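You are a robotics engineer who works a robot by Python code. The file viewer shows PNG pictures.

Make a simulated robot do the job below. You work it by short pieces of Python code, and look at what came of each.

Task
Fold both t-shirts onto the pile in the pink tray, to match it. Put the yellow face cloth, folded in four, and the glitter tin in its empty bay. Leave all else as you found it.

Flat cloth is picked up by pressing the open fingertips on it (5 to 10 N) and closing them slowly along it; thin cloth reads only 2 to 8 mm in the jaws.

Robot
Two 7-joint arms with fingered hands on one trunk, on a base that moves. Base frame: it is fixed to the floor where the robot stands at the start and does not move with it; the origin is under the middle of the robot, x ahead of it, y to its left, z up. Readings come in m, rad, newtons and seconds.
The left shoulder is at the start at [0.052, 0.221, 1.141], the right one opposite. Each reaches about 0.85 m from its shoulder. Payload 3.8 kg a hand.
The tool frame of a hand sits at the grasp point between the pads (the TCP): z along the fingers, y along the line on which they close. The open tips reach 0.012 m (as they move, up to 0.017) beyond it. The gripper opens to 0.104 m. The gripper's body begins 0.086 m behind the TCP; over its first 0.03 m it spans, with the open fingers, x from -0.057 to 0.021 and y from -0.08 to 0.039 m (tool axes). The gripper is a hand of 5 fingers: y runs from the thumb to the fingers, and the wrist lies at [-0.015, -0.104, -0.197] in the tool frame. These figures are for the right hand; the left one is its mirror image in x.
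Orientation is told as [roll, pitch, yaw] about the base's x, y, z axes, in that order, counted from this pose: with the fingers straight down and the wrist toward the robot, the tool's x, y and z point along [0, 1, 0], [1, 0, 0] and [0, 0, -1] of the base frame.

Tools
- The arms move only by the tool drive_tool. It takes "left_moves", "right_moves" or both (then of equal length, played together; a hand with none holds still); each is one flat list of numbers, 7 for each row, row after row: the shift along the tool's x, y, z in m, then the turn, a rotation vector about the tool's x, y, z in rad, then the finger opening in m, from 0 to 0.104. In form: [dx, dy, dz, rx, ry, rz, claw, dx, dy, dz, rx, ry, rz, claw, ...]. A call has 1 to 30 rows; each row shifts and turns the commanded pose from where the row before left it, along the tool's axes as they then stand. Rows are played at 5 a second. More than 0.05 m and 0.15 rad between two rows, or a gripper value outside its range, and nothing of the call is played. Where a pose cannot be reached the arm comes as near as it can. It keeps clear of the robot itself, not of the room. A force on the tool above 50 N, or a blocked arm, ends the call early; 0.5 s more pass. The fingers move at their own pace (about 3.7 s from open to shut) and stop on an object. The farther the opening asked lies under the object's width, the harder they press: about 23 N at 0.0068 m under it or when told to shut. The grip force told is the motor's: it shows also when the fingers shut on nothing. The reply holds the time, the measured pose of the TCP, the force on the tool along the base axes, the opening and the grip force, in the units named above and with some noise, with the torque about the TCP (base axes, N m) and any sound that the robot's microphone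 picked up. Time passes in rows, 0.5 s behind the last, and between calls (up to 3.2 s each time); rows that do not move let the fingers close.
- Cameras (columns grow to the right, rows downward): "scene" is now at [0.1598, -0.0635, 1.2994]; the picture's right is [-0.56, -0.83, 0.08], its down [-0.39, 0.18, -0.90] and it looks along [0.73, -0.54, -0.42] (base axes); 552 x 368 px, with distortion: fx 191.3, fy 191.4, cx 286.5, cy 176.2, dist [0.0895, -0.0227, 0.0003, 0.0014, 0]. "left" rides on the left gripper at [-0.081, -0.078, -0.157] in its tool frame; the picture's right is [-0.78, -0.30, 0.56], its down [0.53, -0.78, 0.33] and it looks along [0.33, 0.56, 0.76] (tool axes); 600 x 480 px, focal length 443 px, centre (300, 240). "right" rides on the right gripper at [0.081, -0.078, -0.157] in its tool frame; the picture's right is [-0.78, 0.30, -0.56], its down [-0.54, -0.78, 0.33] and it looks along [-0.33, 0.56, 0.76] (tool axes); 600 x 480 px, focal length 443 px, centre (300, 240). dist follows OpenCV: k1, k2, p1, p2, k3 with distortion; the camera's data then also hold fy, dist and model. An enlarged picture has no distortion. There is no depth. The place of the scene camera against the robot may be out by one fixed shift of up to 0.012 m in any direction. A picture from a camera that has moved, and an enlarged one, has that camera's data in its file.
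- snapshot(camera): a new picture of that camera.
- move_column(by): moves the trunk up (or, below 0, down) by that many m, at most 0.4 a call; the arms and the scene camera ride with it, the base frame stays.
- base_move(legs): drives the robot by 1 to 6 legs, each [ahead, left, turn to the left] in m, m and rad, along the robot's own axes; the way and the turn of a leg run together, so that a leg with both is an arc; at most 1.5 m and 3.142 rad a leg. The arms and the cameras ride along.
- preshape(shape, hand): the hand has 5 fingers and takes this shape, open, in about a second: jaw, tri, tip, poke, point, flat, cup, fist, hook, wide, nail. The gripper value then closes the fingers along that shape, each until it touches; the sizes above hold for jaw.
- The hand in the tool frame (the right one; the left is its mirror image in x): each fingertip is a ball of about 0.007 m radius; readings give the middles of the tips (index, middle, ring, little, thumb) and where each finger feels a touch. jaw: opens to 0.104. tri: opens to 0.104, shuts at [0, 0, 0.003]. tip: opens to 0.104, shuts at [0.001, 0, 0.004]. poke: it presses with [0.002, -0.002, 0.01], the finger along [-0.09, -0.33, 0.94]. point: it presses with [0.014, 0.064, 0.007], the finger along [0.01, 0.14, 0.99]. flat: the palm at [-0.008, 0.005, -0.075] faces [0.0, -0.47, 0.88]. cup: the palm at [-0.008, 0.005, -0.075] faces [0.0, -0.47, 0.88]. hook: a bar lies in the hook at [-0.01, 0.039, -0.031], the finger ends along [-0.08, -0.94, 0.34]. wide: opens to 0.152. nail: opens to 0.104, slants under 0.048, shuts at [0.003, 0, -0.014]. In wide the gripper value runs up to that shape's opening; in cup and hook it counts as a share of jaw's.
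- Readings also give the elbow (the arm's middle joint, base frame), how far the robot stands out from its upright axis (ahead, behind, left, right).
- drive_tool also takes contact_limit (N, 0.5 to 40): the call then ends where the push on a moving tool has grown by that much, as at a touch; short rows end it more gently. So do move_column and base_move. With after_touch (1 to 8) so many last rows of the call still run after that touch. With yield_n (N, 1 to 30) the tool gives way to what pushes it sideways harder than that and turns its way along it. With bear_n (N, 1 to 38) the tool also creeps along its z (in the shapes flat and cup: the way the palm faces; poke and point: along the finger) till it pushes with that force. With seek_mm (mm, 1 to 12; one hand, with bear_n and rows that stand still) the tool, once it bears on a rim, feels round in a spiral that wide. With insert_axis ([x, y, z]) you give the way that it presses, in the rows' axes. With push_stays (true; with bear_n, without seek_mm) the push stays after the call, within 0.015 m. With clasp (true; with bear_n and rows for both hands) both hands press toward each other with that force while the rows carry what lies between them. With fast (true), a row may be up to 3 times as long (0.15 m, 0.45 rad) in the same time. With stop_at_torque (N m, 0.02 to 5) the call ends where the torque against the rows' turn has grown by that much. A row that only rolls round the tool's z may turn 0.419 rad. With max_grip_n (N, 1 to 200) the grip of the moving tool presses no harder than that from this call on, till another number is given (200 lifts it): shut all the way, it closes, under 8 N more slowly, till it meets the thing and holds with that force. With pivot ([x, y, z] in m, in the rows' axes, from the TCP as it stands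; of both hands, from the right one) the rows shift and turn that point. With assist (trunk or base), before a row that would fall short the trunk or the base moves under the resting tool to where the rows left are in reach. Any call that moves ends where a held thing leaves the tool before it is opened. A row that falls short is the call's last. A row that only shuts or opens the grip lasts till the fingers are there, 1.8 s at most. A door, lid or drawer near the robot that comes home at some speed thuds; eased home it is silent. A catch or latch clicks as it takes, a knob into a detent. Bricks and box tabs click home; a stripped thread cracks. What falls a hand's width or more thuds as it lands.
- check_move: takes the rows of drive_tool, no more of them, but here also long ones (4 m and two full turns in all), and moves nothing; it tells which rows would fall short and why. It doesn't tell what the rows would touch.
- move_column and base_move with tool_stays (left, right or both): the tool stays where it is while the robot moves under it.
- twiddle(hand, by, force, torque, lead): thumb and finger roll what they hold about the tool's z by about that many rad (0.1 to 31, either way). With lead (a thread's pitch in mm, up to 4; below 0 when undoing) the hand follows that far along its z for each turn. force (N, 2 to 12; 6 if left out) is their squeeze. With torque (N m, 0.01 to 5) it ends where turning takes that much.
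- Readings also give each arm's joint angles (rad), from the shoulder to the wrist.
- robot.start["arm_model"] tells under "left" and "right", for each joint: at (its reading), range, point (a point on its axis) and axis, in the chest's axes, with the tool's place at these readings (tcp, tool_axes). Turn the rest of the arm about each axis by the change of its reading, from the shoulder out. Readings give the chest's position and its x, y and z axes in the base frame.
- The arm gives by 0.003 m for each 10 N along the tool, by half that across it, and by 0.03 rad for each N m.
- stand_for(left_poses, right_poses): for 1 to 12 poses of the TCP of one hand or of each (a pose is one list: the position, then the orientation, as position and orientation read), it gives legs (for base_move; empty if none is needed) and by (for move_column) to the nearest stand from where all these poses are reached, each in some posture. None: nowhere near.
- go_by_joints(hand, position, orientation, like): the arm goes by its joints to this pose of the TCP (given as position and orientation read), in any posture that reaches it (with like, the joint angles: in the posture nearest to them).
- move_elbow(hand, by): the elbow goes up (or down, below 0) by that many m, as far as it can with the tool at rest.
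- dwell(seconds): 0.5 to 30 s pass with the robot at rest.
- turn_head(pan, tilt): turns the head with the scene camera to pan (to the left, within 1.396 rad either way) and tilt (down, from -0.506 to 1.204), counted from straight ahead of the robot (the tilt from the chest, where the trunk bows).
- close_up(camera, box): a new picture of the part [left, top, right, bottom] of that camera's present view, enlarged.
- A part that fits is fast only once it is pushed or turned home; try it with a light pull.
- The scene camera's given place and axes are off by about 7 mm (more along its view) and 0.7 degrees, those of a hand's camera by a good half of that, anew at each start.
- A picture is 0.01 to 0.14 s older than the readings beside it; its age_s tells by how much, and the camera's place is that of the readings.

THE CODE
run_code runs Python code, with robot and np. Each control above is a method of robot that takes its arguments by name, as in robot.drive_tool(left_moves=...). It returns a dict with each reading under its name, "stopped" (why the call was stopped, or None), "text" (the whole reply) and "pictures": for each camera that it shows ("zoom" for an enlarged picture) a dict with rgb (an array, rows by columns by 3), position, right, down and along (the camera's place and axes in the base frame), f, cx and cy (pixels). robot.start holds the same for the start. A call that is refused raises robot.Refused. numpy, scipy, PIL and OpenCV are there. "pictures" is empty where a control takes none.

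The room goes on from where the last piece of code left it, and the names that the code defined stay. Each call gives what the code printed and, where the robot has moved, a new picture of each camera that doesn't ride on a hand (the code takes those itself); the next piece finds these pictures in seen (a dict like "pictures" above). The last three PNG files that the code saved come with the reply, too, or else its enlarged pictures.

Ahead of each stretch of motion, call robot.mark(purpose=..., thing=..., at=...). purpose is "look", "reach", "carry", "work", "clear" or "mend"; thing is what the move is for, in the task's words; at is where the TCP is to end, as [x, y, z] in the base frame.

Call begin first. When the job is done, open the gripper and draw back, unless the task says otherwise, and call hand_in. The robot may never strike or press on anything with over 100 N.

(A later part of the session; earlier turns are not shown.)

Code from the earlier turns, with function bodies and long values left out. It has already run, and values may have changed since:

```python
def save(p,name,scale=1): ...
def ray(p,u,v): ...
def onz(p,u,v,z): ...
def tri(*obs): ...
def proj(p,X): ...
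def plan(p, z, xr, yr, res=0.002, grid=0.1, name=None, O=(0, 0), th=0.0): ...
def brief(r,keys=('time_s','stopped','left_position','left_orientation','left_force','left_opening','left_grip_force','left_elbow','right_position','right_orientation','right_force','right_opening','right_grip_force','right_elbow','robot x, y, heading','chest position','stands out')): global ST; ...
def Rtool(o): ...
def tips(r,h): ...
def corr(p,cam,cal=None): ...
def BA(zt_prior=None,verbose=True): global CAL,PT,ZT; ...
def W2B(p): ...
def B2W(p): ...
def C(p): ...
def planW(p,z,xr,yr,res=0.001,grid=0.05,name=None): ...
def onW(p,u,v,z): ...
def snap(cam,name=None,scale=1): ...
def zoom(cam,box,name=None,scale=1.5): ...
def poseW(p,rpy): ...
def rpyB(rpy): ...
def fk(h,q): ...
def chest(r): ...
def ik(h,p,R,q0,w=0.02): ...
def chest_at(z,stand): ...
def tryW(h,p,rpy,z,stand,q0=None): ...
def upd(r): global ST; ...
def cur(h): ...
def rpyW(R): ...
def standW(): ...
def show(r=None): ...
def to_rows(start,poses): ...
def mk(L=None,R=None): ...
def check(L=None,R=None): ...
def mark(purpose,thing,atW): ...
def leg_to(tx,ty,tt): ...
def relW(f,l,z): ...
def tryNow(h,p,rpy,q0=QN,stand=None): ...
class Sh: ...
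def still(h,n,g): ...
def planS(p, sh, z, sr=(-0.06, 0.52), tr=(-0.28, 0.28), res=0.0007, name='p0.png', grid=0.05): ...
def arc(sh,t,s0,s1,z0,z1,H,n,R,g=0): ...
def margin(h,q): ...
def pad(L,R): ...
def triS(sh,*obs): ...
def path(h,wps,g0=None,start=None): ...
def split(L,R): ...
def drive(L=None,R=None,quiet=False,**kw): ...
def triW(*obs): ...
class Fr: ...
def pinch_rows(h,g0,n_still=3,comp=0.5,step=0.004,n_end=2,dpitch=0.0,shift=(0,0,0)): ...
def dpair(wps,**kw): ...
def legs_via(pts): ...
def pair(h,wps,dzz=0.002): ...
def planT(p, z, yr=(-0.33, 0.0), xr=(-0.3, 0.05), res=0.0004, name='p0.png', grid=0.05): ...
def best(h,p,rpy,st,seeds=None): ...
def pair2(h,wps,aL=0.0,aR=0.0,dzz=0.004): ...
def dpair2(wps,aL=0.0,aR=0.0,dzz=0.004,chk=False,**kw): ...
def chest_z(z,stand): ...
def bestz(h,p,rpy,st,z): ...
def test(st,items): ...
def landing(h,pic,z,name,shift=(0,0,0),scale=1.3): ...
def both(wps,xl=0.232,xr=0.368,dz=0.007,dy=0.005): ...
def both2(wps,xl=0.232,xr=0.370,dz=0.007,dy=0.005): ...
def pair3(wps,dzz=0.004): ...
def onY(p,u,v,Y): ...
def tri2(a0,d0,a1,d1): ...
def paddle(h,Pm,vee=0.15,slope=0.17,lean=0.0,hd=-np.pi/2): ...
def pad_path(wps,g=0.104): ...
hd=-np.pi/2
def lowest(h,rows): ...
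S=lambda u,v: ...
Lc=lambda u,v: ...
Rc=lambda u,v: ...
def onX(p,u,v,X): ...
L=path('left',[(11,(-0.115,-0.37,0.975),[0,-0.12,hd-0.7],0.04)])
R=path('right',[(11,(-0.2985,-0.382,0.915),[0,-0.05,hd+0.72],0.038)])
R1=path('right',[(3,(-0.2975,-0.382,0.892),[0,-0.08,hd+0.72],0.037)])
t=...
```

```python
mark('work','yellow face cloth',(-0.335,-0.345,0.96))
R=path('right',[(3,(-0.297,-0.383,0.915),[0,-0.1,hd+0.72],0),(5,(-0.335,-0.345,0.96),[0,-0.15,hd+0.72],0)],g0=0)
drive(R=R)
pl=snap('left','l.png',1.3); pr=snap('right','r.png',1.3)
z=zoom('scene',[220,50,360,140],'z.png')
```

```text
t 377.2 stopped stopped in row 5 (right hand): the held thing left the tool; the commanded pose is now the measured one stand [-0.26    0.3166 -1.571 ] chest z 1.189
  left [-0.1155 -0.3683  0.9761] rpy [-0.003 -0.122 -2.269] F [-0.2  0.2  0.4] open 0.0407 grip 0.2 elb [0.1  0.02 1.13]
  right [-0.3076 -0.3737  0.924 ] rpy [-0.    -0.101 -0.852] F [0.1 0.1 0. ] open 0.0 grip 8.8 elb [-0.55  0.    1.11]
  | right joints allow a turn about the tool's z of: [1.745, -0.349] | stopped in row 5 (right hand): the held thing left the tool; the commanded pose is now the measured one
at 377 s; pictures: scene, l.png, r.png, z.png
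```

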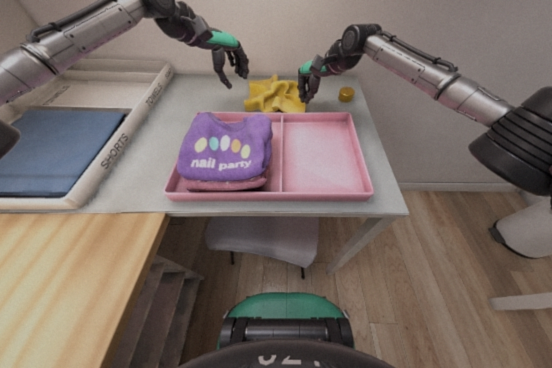

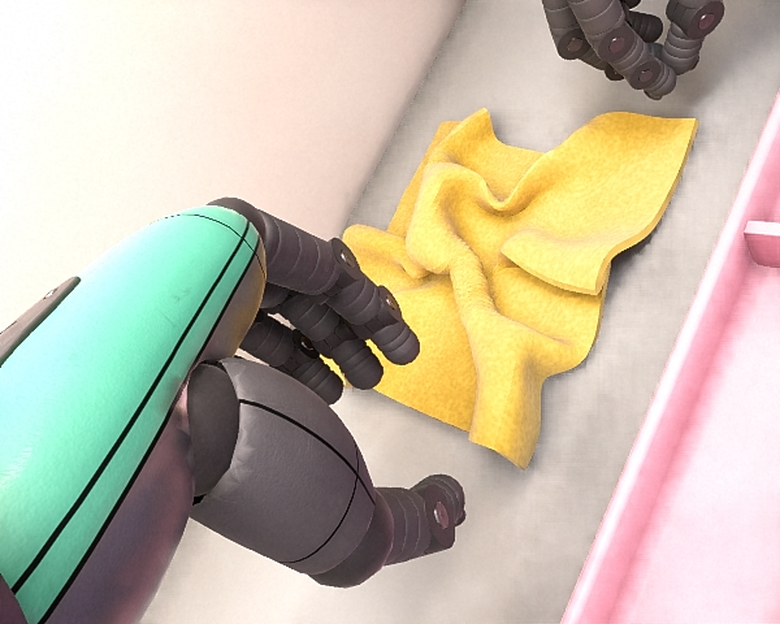

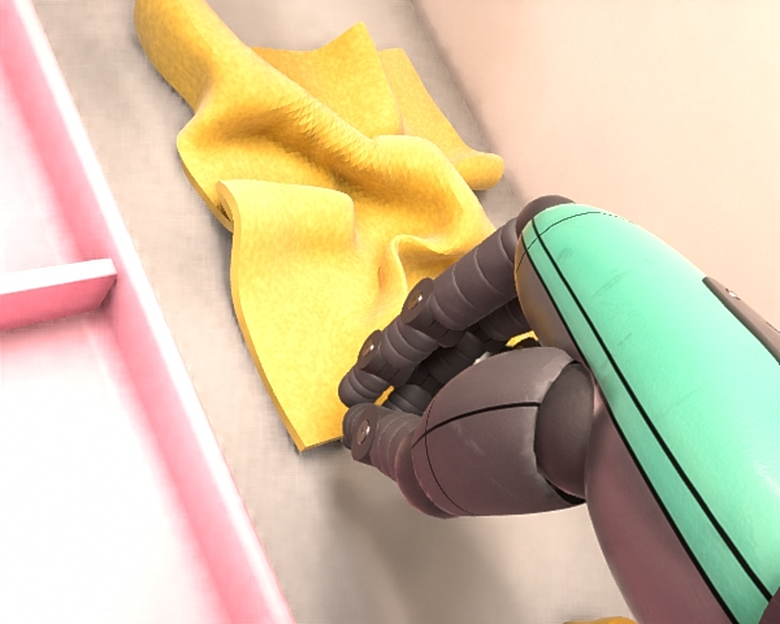

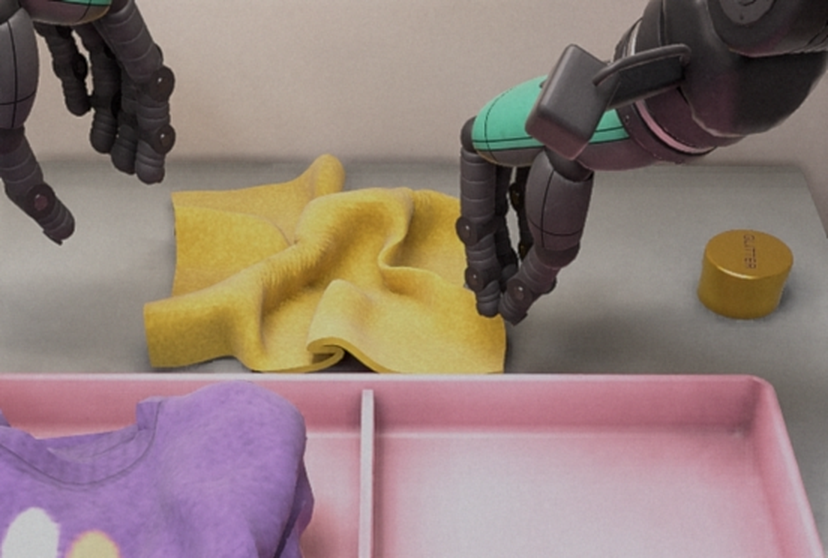

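```python
cR=onW(pr,302/1.3,451/1.3,0.876); cL=onW(pl,525/1.3,468/1.3,0.868); print(cR,cL,onW(pl,470/1.3,438/1.3,0.895),onW(pl,530/1.3,360/1.3,0.895))
aR=0.62; d=np.array([np.cos(hd+aR),np.sin(hd+aR),0])
tR=cR+0.037*d; print(tR)
mark('mend','yellow face cloth',(tR[0],tR[1],0.885))
L=path('left',[(6,(-0.137,-0.388,0.925),[0,-0.05,hd-0.28],0.042),(5,(-0.137,-0.39,0.915),[0,-0.05,hd-0.28],0.042)])
R=path('right',[(6,(tR[0]-0.005,tR[1]+0.005,0.925),[0,-0.08,hd+aR],0.054),(5,(tR[0],tR[1],0.912),[0,-0.05,hd+aR],0.054)],g0=0.02)
t=robot.check_move(**mk(L,R))['text'].split('\n')[0]; print(t)
if t.startswith('every'):
    drive(L=L,R=R)
    pl=snap('left'); pr=snap('right'); landing('left',pl,0.872,'l.png'); landing('right',pr,0.879,'r.png')
```

```text
[-0.3094 -0.3706  0.876 ] [-0.1193 -0.3791  0.868 ] [-0.1199 -0.396   0.895 ] [-0.1641 -0.3844  0.895 ]
[-0.2879 -0.4007  0.876 ]
every row is in reach
t 379.9 stopped None stand [-0.2599  0.3166 -1.571 ] chest z 1.1889
  left [-0.1367 -0.3903  0.9149] rpy [-0.004 -0.051 -1.85 ] F [-0.1  0.3  0.4] open 0.0422 grip 0.2 elb [0.06 0.01 1.12]
  right [-0.2875 -0.4013  0.9114] rpy [ 0.002 -0.058 -0.95 ] F [ 0.3 -0.1  0. ] open 0.0525 grip 0.1 elb [-0.48 -0.01  1.12]
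  | left joints allow a turn about the tool's z of: [0.698, -1.222] | right joints allow a turn about the tool's z of: [1.047, 0.0]
left [[-0.15, -0.416], [-0.134, -0.421], [-0.119, -0.425], [-0.105, -0.43], [-0.129, -0.363]]
right [[-0.263, -0.426], [-0.277, -0.436], [-0.291, -0.445], [-0.301, -0.456], [-0.307, -0.373]]
at 380 s; pictures: scene, l.png, r.png
```

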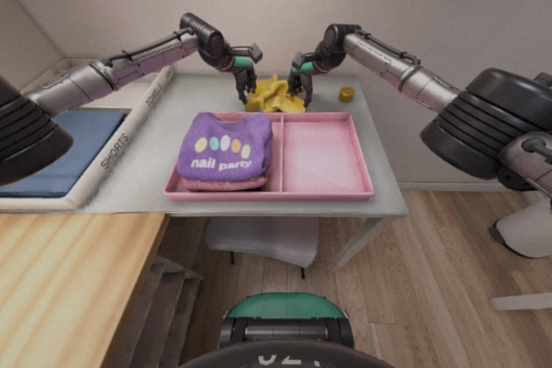

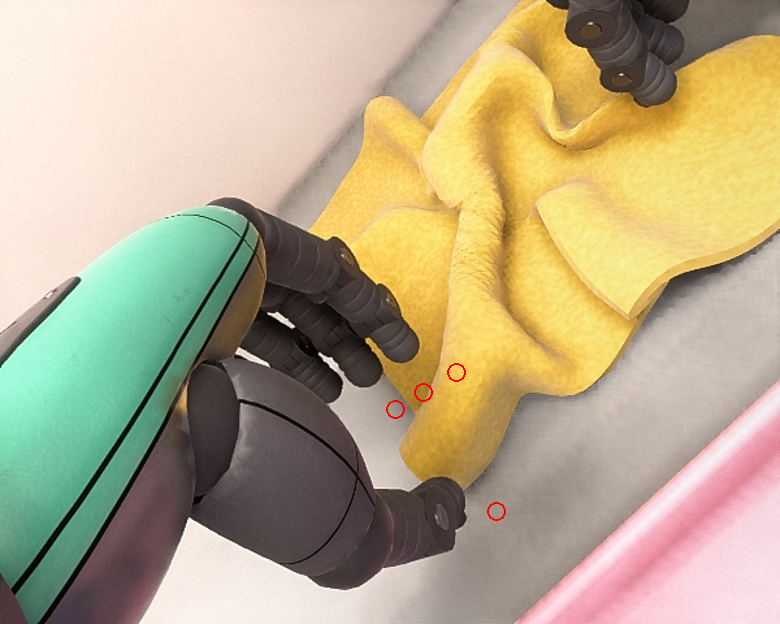

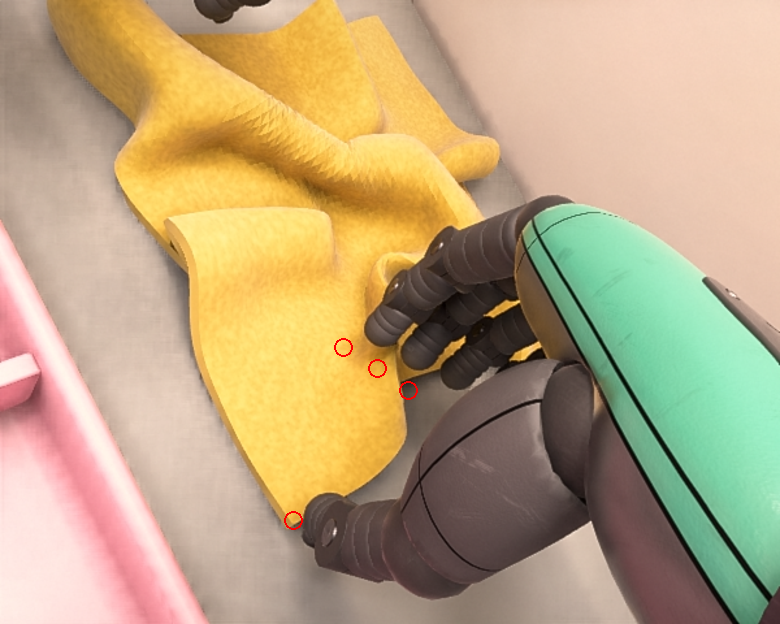

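```python
tR=cR+0.032*d
L=path('left',[(3,(-0.138,-0.39,0.88),[0,-0.05,hd-0.28],0.04),(8,(-0.138,-0.389,0.88),[0,-0.05,hd-0.28],0.0),(1,None,None,0.0)])
R=path('right',[(9,(tR[0],tR[1],0.90),[0,-0.05,hd+aR],0.049),(3,(tR[0],tR[1],0.891),[0,-0.05,hd+aR],0.049)])
drive(L=L,R=R,max_grip_n=16)
drive(R=pinch_rows('right',0.049,n_still=5,comp=0.0),bear_n=6.5,max_grip_n=16)
pl=snap('left','l.png',1.3); pr=snap('right','r.png',1.3)
```

```text
t 382.7 stopped None stand [-0.2599  0.3166 -1.571 ] chest z 1.189
  left [-0.138  -0.3894  0.8802] rpy [ 0.004 -0.047 -1.852] F [-0.1  0.3  0.8] open 0.0126 grip 15.8 elb [0.05 0.01 1.11]
  right [-0.2896 -0.3964  0.8915] rpy [ 0.    -0.044 -0.95 ] F [-0.  -0.2  0.5] open 0.05 grip 0.1 elb [-0.48 -0.01  1.11]
  | left joints allow a turn about the tool's z of: [0.524, -1.222] | right joints allow a turn about the tool's z of: [1.047, 0.0]
t 388.1 stopped None stand [-0.26    0.3165 -1.571 ] chest z 1.189
  left [-0.1378 -0.3888  0.8806] rpy [ 0.004 -0.049 -1.852] F [0.  0.2 1.1] open 0.0044 grip 16.3 elb [0.05 0.01 1.11]
  right [-0.2886 -0.3979  0.8861] rpy [-0.002 -0.052 -0.948] F [ 1.5 -2.   7.3] open 0.0144 grip 15.7 elb [-0.48 -0.    1.11]
  | left_mean force: [-0.32, -0.14, 0.92] | right_mean force: [2.19, 0.46, 5.6] | right joints allow a turn about the tool's z of: [1.047, 0.0]
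at 388 s; pictures: scene, l.png, r.png
```

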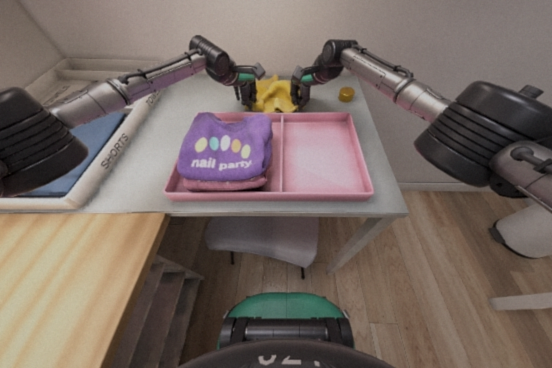

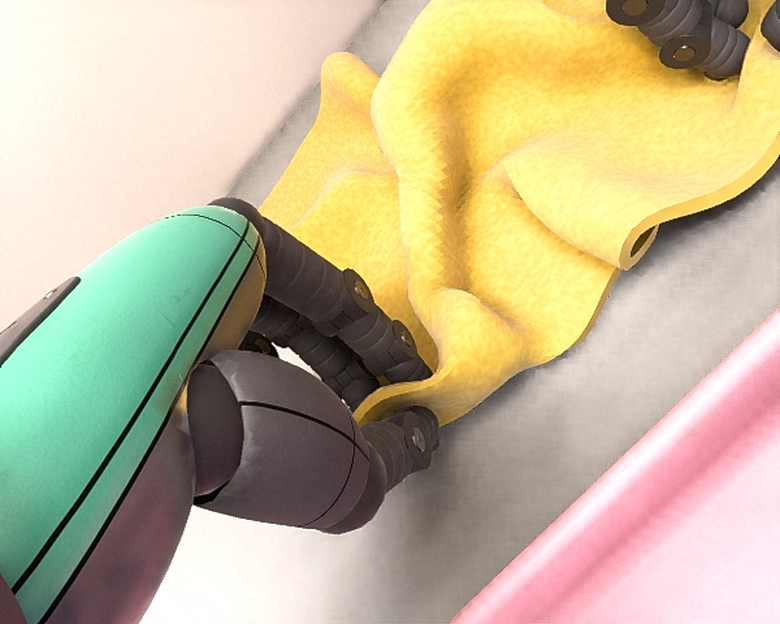

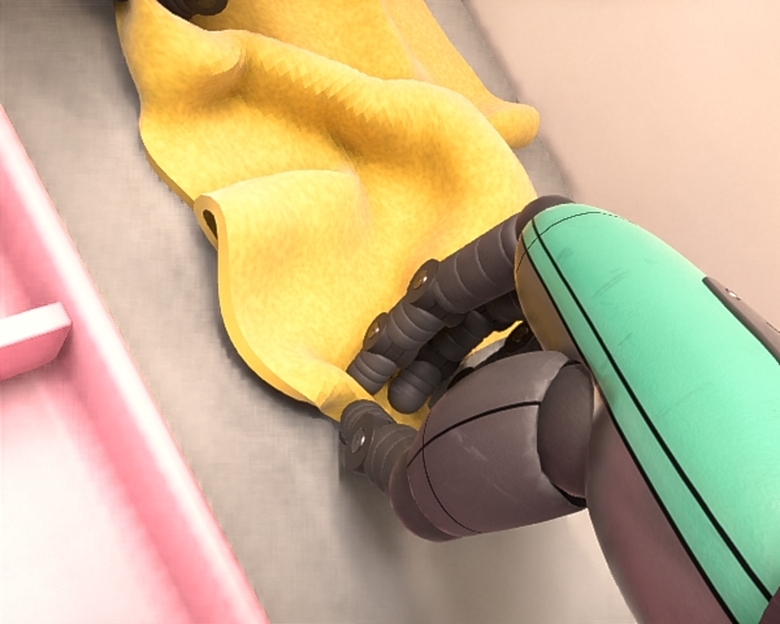

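```python
z2=zoom('right',[200,250,380,394],'r.png',1.5); z3=zoom('left',[440,0,600,128],'l.png',1.3); z4=zoom('scene',[275,80,325,120],'z.png')
print(ST['text'])
```

```text
time_s: 388.1
left_position: [1.0435, 0.1134, 0.8806]
left_orientation: [0.004, -0.049, -0.632]
left_force: [-0.2, 0.1, 1.1]
left_mean force: [-0.32, -0.14, 0.92]
left_ft_torque: [0.03, 0.03, 0.01]
left_opening: 0.0044
left_grip_force: 16.3
left_shape: jaw
left_fingertips: [[-0.0059, 0.0118, 0.0051], [0.0117, 0.0093, 0.004], [0.027, 0.0036, 0.0005], [0.043, 0.0057, -0.0118], [-0.0023, -0.0048, 0.0007]]
left_joint angles: [1.367, 0.403, -1.349, 0.967, 1.052, -0.829, 0.361]
left_elbow: [0.7339, 0.4289, 1.107]
right_position: [1.0002, -0.0314, 0.8861]
right_orientation: [-0.002, -0.052, 0.272]
right_force: [2.4, 0.7, 7.3]
right_mean force: [2.19, 0.46, 5.6]
right_ft_torque: [-0.02, -0.11, 0.02]
right_opening: 0.0144
right_grip_force: 15.7
right_shape: jaw
right_fingertips: [[0.0062, 0.0112, 0.0028], [-0.0112, 0.0148, 0.003], [-0.0284, 0.0097, 0.0003], [-0.0417, 0.0114, -0.0117], [0.0021, -0.0044, -0.0001]]
right_joint angles: [1.382, 0.093, -1.189, 0.557, 1.292, -0.826, -0.271]
right_elbow: [0.5659, -0.0739, 1.112]
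right joints allow a turn about the tool's z of: [1.047, 0.0]
trunk travel left (down, up): [-0.261, 0.196]
robot x, y, heading: [0.3391, 0.241, -0.351]
stands out: [0.77, 0.38, 0.38, 0.34]
chest position: [0.3377, 0.2446, 1.189]
chest axes: [[0.9343, -0.3418, -0.1013], [0.3435, 0.9392, -0.0001], [0.0951, -0.0347, 0.9949]]
head pan, tilt: [0.0, 0.852]
at 388 s; pictures: r.png, l.png, z.png
```

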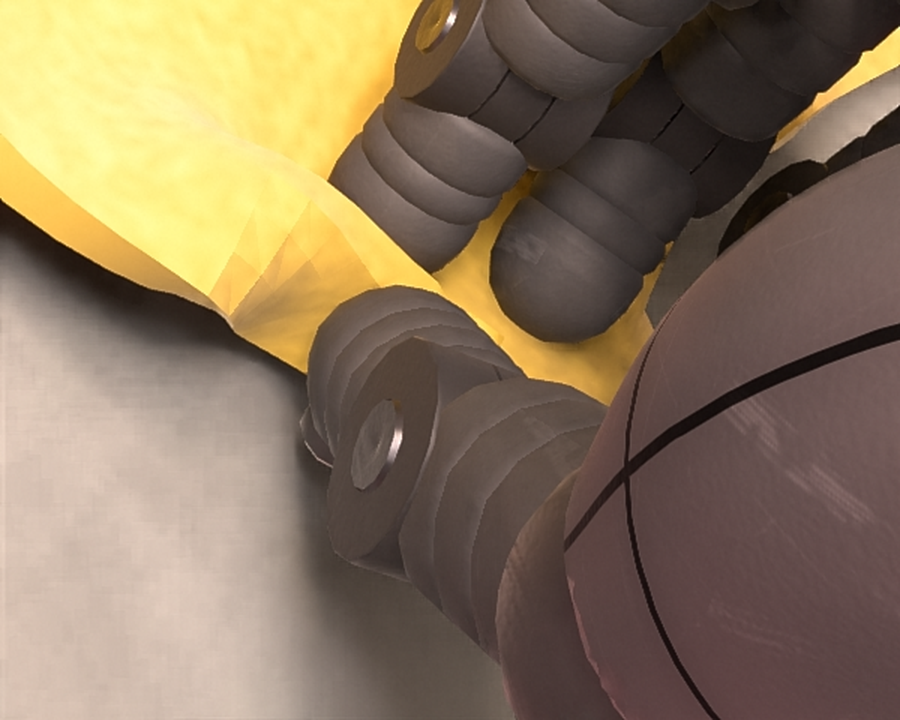

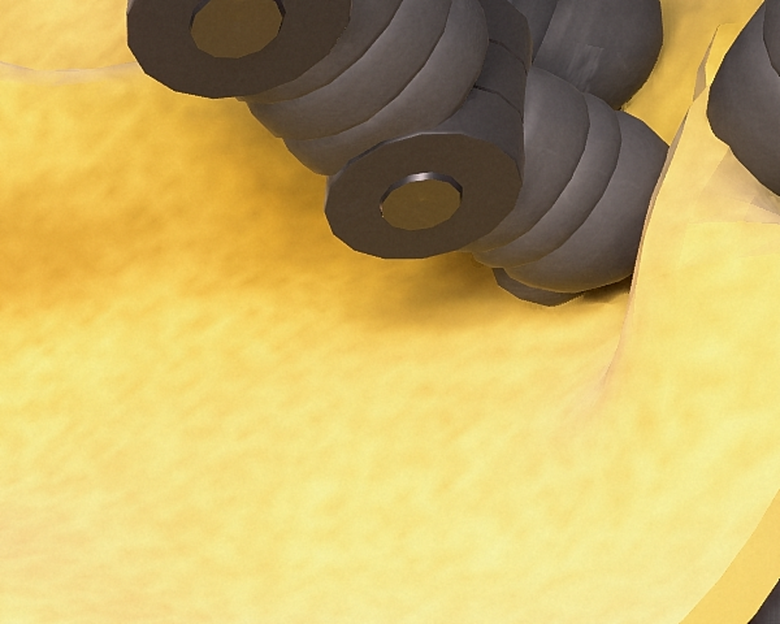

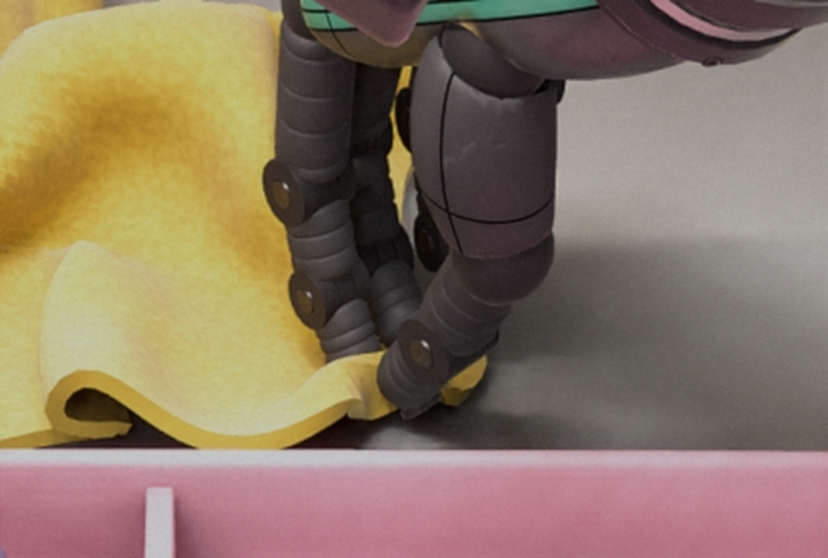

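```python
mark('carry','yellow face cloth',(-0.12,-0.30,1.1))
pL,_=cur('left'); pR,_=cur('right')
L=path('left',[(3,pL,None,0),(3,pL+[0,0,0.012],None,0),(4,(-0.125,-0.375,0.945),[0,-0.1,hd-0.32],0)],g0=0)
R=path('right',[(3,pR,None,0),(3,pR+[0,0,0.012],None,0),(4,(-0.305,-0.38,0.95),[0,-0.1,hd+0.58],0)],g0=0)
drive(L=L,R=R,max_grip_n=23)
pl=snap('left','l.png',1.3); pr=snap('right','r.png',1.3)
z=zoom('scene',[220,50,360,140],'z.png')
```

```text
t 391.2 stopped None stand [-0.2599  0.3166 -1.571 ] chest z 1.1885
  left [-0.1242 -0.3759  0.9441] rpy [-0.002 -0.098 -1.887] F [-0.2  0.2  0.4] open 0.0037 grip 23.4 elb [0.09 0.02 1.13]
  right [-0.3057 -0.3786  0.9458] rpy [ 0.    -0.091 -0.993] F [ 0.4 -0.1  0. ] open 0.0067 grip 23.0 elb [-0.55  0.    1.12]
  | left joints allow a turn about the tool's z of: [0.873, -1.571] | right joints allow a turn about the tool's z of: [1.396, -0.524]
at 391 s; pictures: scene, l.png, r.png, z.png
```

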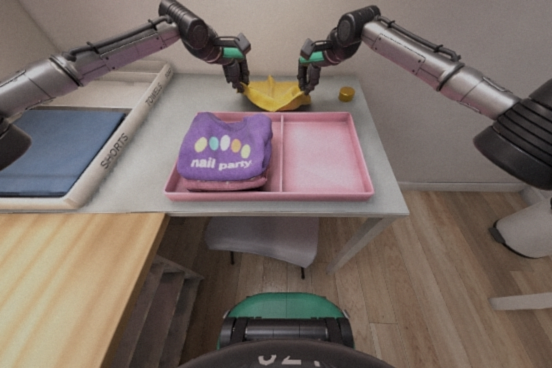

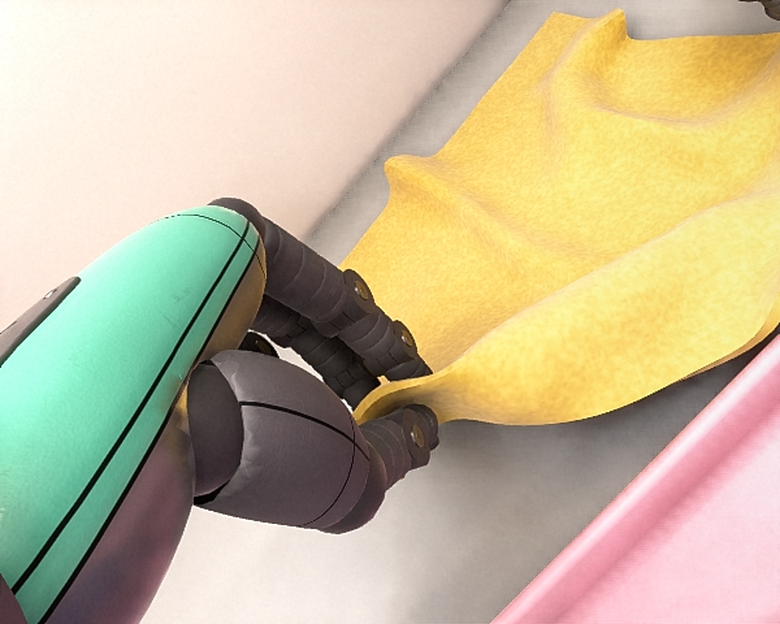

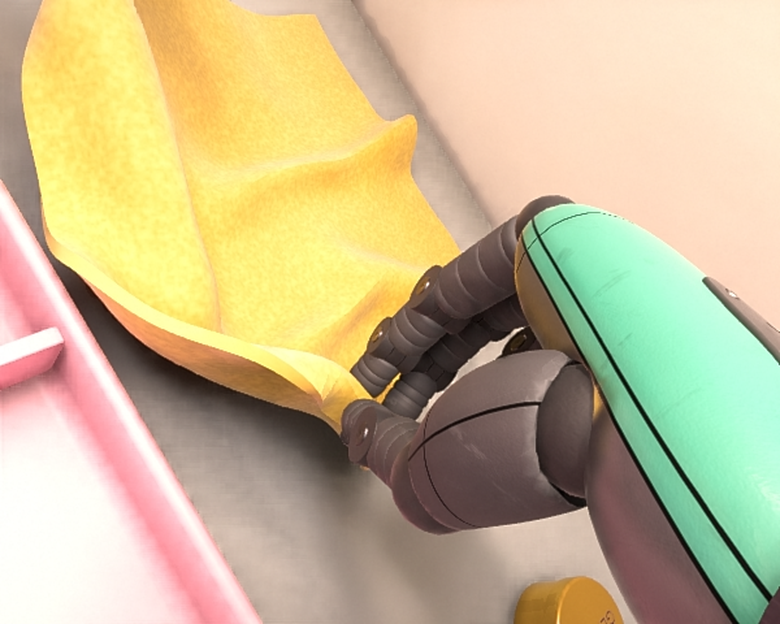

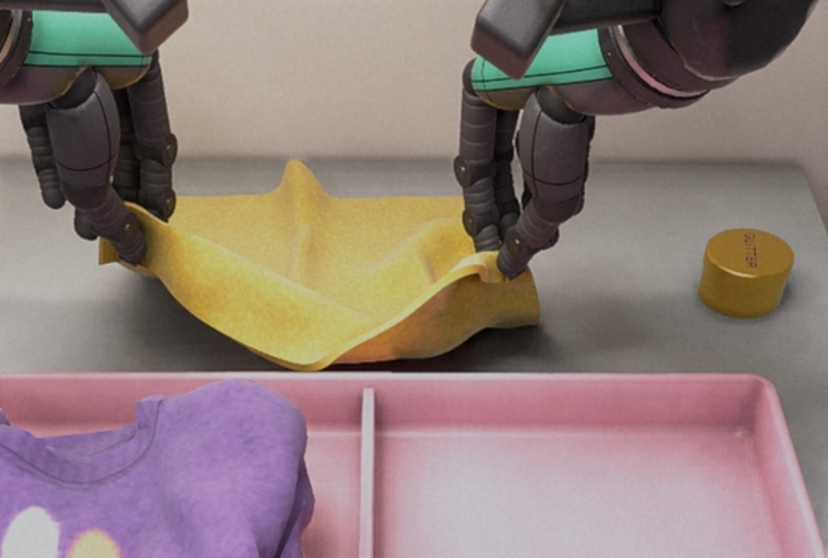

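```python
L,R=pair3([(5,(-0.213,-0.385),1.04,hd,0.099,0.33,0.55,-0.2,0),(4,(-0.215,-0.365),1.135,hd,0.103,0.33,0.52,-0.32,0),(4,(-0.23,-0.29),1.215,hd,0.103,0.33,0.5,-0.4,0),(5,(-0.26,-0.14),1.225,hd,0.103,0.33,0.5,-0.4,0)],dzz=0.001)
t=robot.check_move(**mk(L,R))['text'].split('\n')[0]; print(t)
if t.startswith('every'):
    drive(L=L,R=R)
    pl=snap('left','l.png',1.0); pr=snap('right','r.png',1.0)
    z=zoom('scene',[150,0,420,200],'z.png')
```

```text
every row is in reach
t 395.3 stopped None stand [-0.2599  0.3167 -1.571 ] chest z 1.1896
  left [-0.1566 -0.1381  1.2233] rpy [ 0.    -0.4   -1.902] F [0.  0.2 0. ] open 0.0037 grip 22.8 elb [0.2  0.1  1.22]
  right [-0.3629 -0.1396  1.2253] rpy [-0.001 -0.396 -1.072] F [ 0.4 -0.5 -0.1] open 0.0067 grip 23.0 elb [-0.72  0.11  1.19]
  | left joints allow a turn about the tool's z of: [3.665, -2.618] | right joints allow a turn about the tool's z of: [2.793, -3.491]
at 396 s; pictures: scene, l.png, r.png, z.png
```

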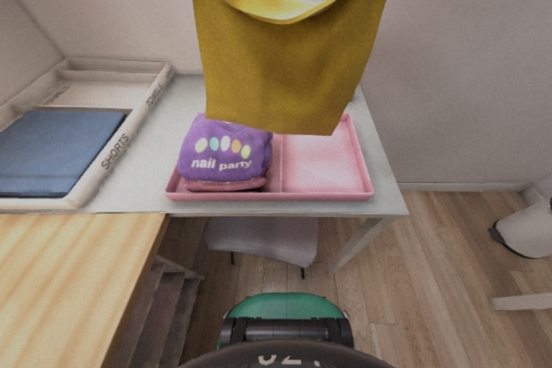

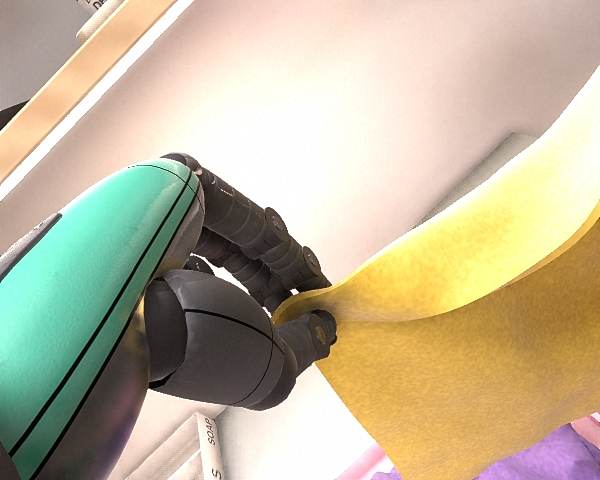

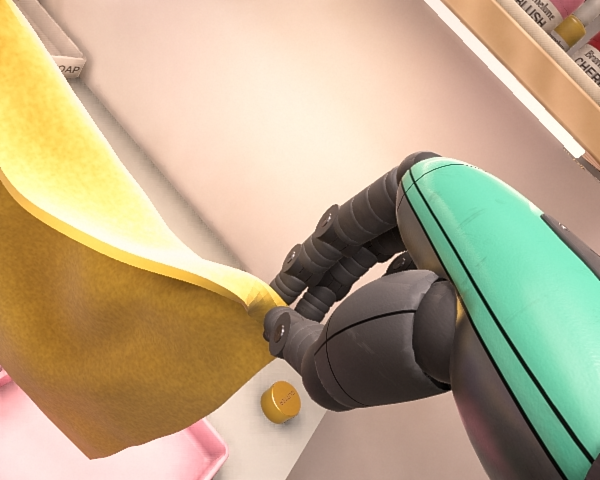

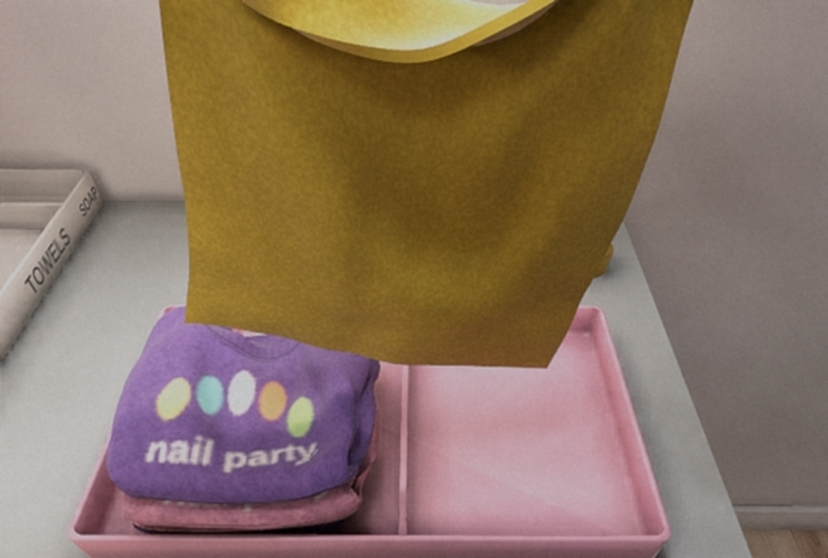

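```python
print(onY(z,187/1.5,322/1.5,-0.14),onY(z,546/1.5,367/1.5,-0.14),onY(z,546/1.5,367/1.5,-0.11),triW((z,546/1.5,367/1.5),(pr,91,459)))
mark('carry','yellow face cloth',(0.15,0.5,1.12))
upd(robot.base_move(legs=legs_via([(-0.275,0.43,-1.2),(-0.28,0.5,0.0)]))); show()
z=zoom('scene',[150,0,420,240],'z.png')
pl=snap('left','l.png',1.0); pr=snap('right','r.png',1.0)
```

```text
[-0.0956 -0.14    1.0261] [-0.3537 -0.14    0.9845] [-0.3447 -0.11    1.012 ] (array([-0.3561, -0.1691,  0.9623]), array([0.0064, 0.0064]))
t 400.8 stopped None stand [-0.2774  0.503  -0.004 ] chest z 1.1897
  left [0.1793 0.6013 1.2233] rpy [ 0.004 -0.403 -0.335] F [-0.4 -0.   0.3] open 0.0022 grip 23.5 elb [-0.06  0.96  1.22]
  right [0.1812 0.3956 1.2258] rpy [-0.001 -0.4    0.501] F [0.6 0.1 0. ] open 0.0007 grip 22.5 elb [-0.07  0.04  1.19]
at 402 s; pictures: scene, z.png, l.png, r.png
```

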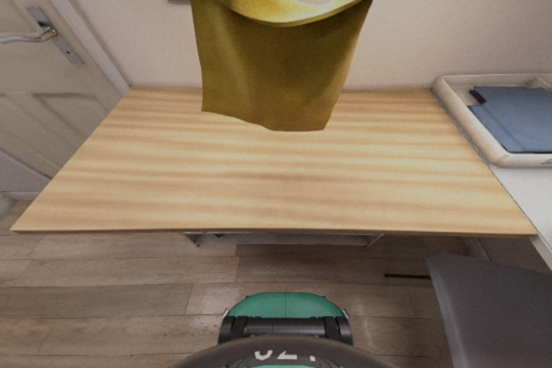

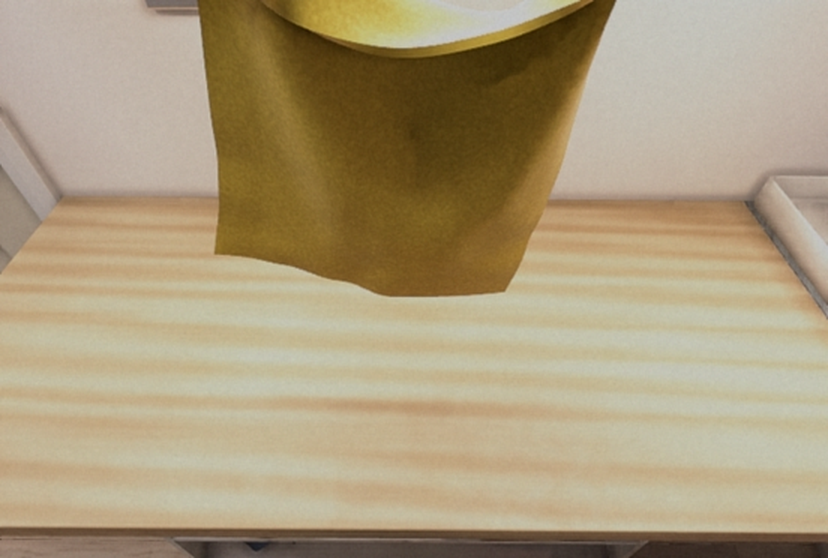

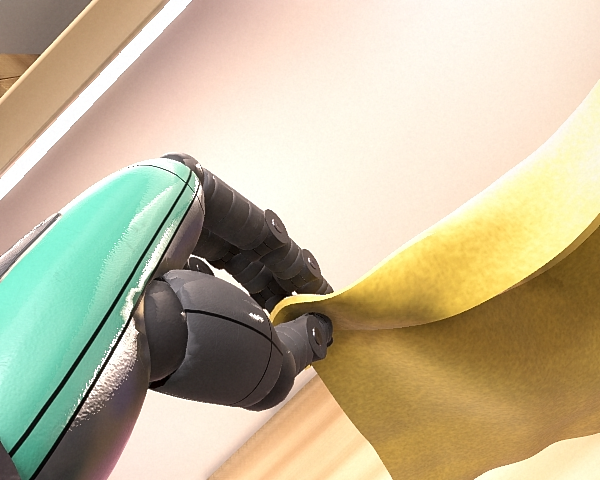

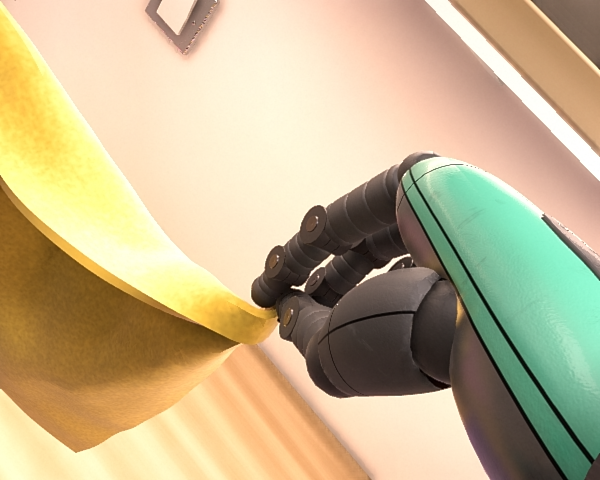

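```python
mark('work','yellow face cloth',(0.21,0.615,0.895))
def two(wl,wr,yl=-0.33,yr=0.5):
    L=path('left',[(n,p,[0,pt,yl],g) for n,p,pt,g in wl],g0=0)
    R=path('right',[(n,p,[0,pt,yr],g) for n,p,pt,g in wr],g0=0)
    return L,R
L,R=two([(7,(0.15,0.61,1.095),-0.35,0)],[(7,(0.15,0.392,1.155),-0.35,0)])
t=robot.check_move(**mk(L,R))['text'].split('\n')[0]; print(t)
if t.startswith('every'):
    drive(L=L,R=R)
    pl=snap('left','l.png',1.0); pr=snap('right','r.png',1.0)
    z=zoom('scene',[150,10,420,220],'z.png')
```

```text
left hand would fall short: row 7 (row 7: joint 4 at its end (1 is at the shoulder); short by 0.006 m and 0.0 rad; the last pose is in reach with the trunk moved by -0.05 m; with assist the robot looks for a place from which the rows are in reach)
at 402 s; pictures: scene
```

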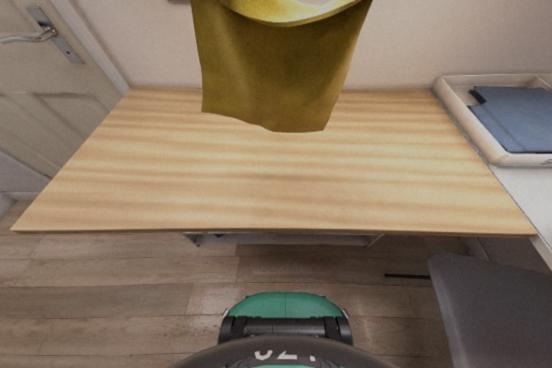

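```python
x0=0.19
wl=[(6,(x0,0.61,1.095),-0.3,0),(3,(x0+0.04,0.61,1.052),-0.3,0),(4,(x0+0.135,0.61,0.968),-0.3,0),(3,(x0+0.11,0.61,0.94),-0.3,0),(4,(x0+0.055,0.61,0.893),-0.3,0)]
wr=[(6,(x0,0.392,1.155),-0.3,0),(3,(x0+0.04,0.392,1.112),-0.3,0),(4,(x0+0.135,0.39,1.028),-0.3,0),(3,(x0+0.09,0.385,0.985),-0.3,0),(4,(x0+0.005,0.38,0.9),-0.3,0)]
L,R=two(wl,wr)
t=robot.check_move(**mk(L,R))['text'].split('\n')[0]; print(t)
if t.startswith('every'):
    L,R=two(wl[:1],wr[:1])
    drive(L=L,R=R)
    pl=snap('left','l.png',1.0); pr=snap('right','r.png',1.0)
    z=zoom('scene',[150,10,420,220],'z.png')
```

```text
every row is in reach
t 404.5 stopped None stand [-0.2774  0.503  -0.004 ] chest z 1.19
  left [0.1903 0.609  1.0949] rpy [ 0.    -0.3   -0.334] F [-0.2 -0.9  0.8] open 0.0022 grip 23.0 elb [-0.08  0.97  1.18]
  right [0.1898 0.392  1.1546] rpy [ 0.    -0.3    0.499] F [ 0.5  0.5 -0.3] open 0.0007 grip 22.6 elb [-0.07  0.04  1.17]
  | left joints allow a turn about the tool's z of: [3.84, -1.92] | right joints allow a turn about the tool's z of: [2.793, -3.491]
at 405 s; pictures: scene, l.png, r.png, z.png
```

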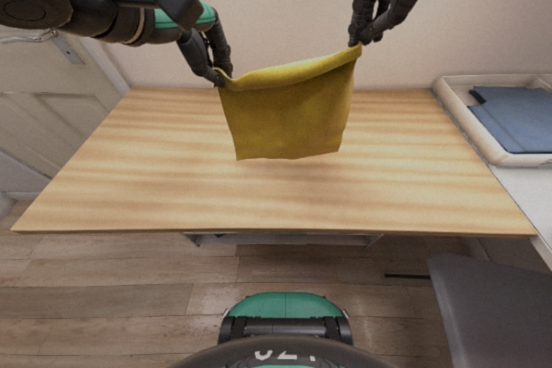

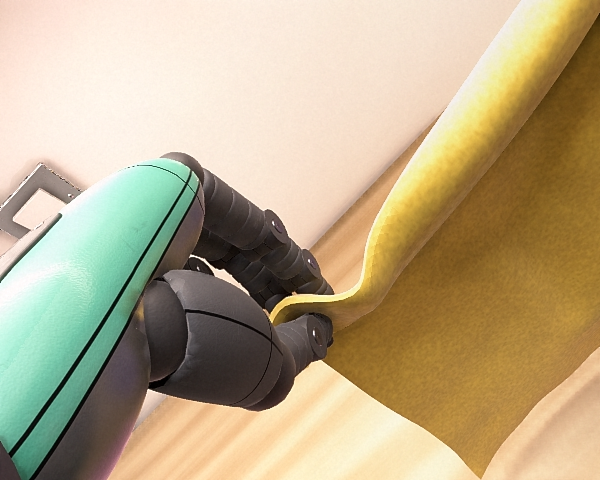

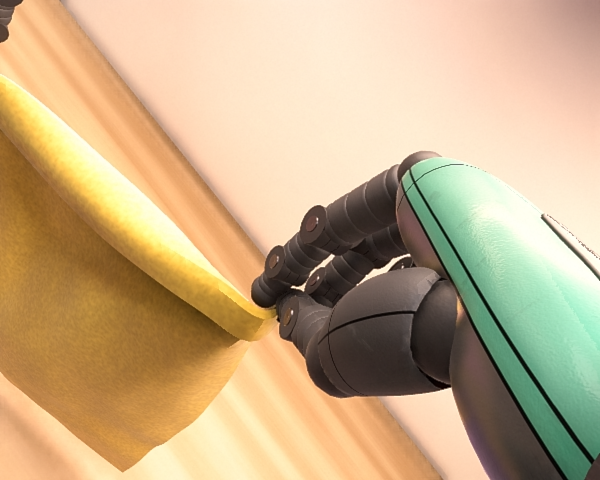

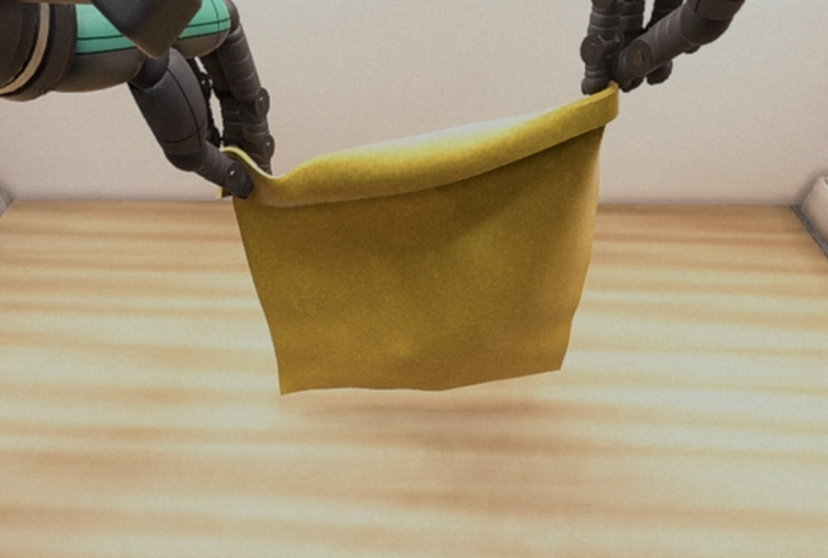

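```python
S=lambda u,v:(z,u/1.5,v/1.5)
print('BL',triW(S(281,394),(pl,483,479)),onX(z,281/1.5,394/1.5,0.19))
print('BR',triW(S(560,369),(pr,123,470)),onX(z,560/1.5,369/1.5,0.19))
print('TL',onX(z,220/1.5,198/1.5,0.185),onX(z,222/1.5,150/1.5,0.185),'TR',onX(z,614/1.5,85/1.5,0.19))
```

```text
BL (array([0.1803, 0.6282, 0.8976]), array([0.0008, 0.0008])) [0.19   0.633  0.8858]
BR (array([0.2066, 0.3687, 0.9052]), array([0.0033, 0.0033])) [0.19   0.3716 0.9209]
TL [0.185  0.6286 1.0882] [0.185  0.618  1.1186] TR [0.19   0.3917 1.1513]
at 405 s; pictures: none, as the robot has not moved
```

```python
wl=[(2,(0.205,0.61,1.07),-0.3,0),(2,(0.24,0.61,1.04),-0.3,0),(3,(0.29,0.61,0.99),-0.3,0),(3,(0.33,0.61,0.955),-0.3,0)]
wr=[(2,(0.20,0.391,1.129),-0.3,0),(2,(0.235,0.391,1.099),-0.3,0),(3,(0.285,0.39,1.05),-0.3,0),(3,(0.326,0.39,1.013),-0.3,0)]
L,R=two(wl,wr)
t=robot.check_move(**mk(L,R))['text'].split('\n')[0]; print(t)
if t.startswith('every'):
    drive(L=L,R=R)
    pl=snap('left','l.png',1.0); pr=snap('right','r.png',1.0)
    z=zoom('scene',[190,50,390,190],'z.png')
```

```text
every row is in reach
t 407.6 stopped None stand [-0.2774  0.503  -0.004 ] chest z 1.1902
  left [0.3302 0.6105 0.9556] rpy [ 0.    -0.302 -0.327] F [-0.4 -1.6  0.8] open 0.0022 grip 23.0 elb [-0.03  0.92  1.12]
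  right [0.3261 0.3896 1.0132] rpy [-0.002 -0.298  0.501] F [ 0.5  1.2 -0.4] open 0.0007 grip 23.3 elb [-0.04  0.08  1.12]
  | left joints allow a turn about the tool's z of: [3.142, -2.618] | right joints allow a turn about the tool's z of: [2.793, -2.793]
at 408 s; pictures: scene, l.png, r.png, z.png
```

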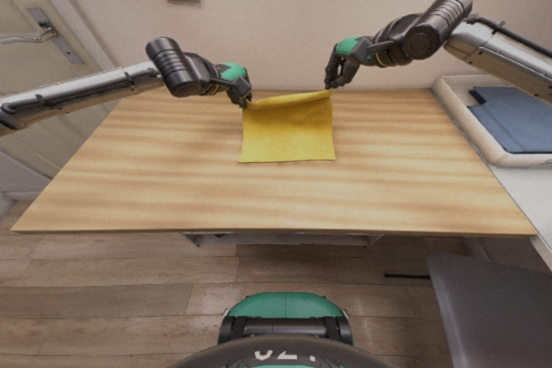

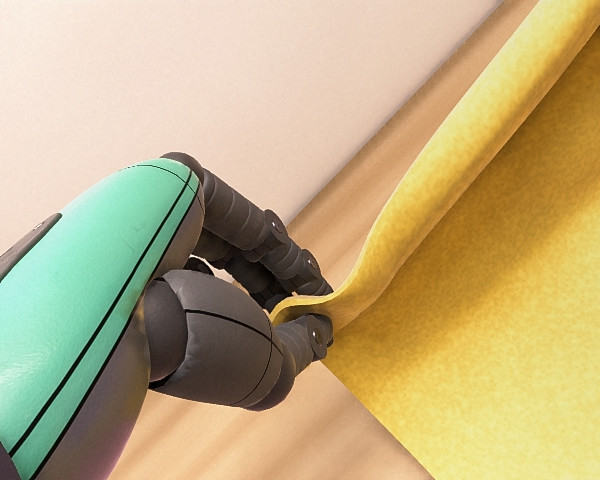

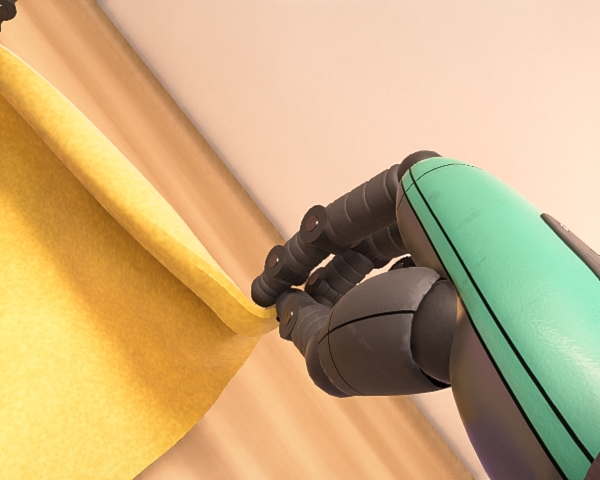

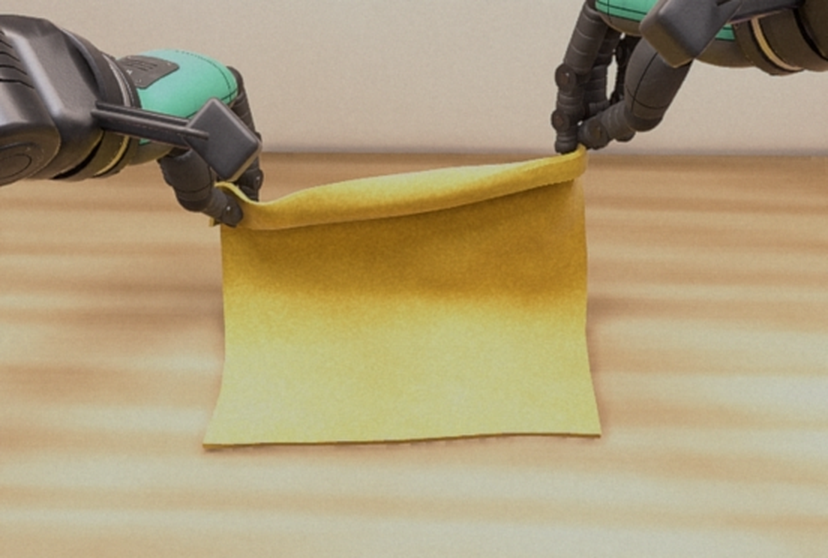

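```python
nL=onW(z,204/1.5,444/1.5,0.876); nR=onW(z,601/1.5,433/1.5,0.876); print(nL,nR,np.linalg.norm(nL-nR))
```

```text
[0.1923 0.6311 0.876 ] [0.2018 0.3667 0.876 ] 0.26448318489388806
at 408 s; pictures: none, as the robot has not moved
```

```python
wl=[(2,(0.305,0.61,0.945),-0.25,0),(3,(0.266,0.61,0.922),-0.15,0),(1,(0.266,0.61,0.922),-0.15,0.015),(3,(0.256,0.615,0.924),-0.12,0.03),(3,(0.25,0.665,0.95),-0.1,0.04)]
wr=[(2,(0.295,0.389,1.0),-0.3,0),(3,(0.24,0.388,0.962),-0.3,0),(1,(0.238,0.388,0.96),-0.3,0),(3,(0.236,0.386,0.958),-0.3,0),(3,(0.232,0.383,0.953),-0.3,0)]
L,R=two(wl,wr)
t=robot.check_move(**mk(L,R))['text'].split('\n')[0]; print(t)
if t.startswith('every'):
    drive(L=L,R=R)
    pl=snap('left','l.png',1.0); pr=snap('right','r.png',1.0)
    z=zoom('scene',[200,70,380,190],'z.png')
```

```text
every row is in reach
t 410.5 stopped None stand [-0.2774  0.503  -0.004 ] chest z 1.1892
  left [0.2499 0.6653 0.9495] rpy [-0.003 -0.105 -0.328] F [-0.2 -0.4  0.5] open 0.0374 grip 0.1 elb [-0.08  0.97  1.14]
  right [0.2321 0.3832 0.9531] rpy [ 0.002 -0.302  0.497] F [ 0.4 -0.1  0. ] open 0.0007 grip 22.9 elb [-0.1   0.03  1.11]
  | left joints allow a turn about the tool's z of: [3.316, -2.443] | right joints allow a turn about the tool's z of: [2.269, -3.491]
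at 410 s; pictures: scene, l.png, r.png, z.png
```

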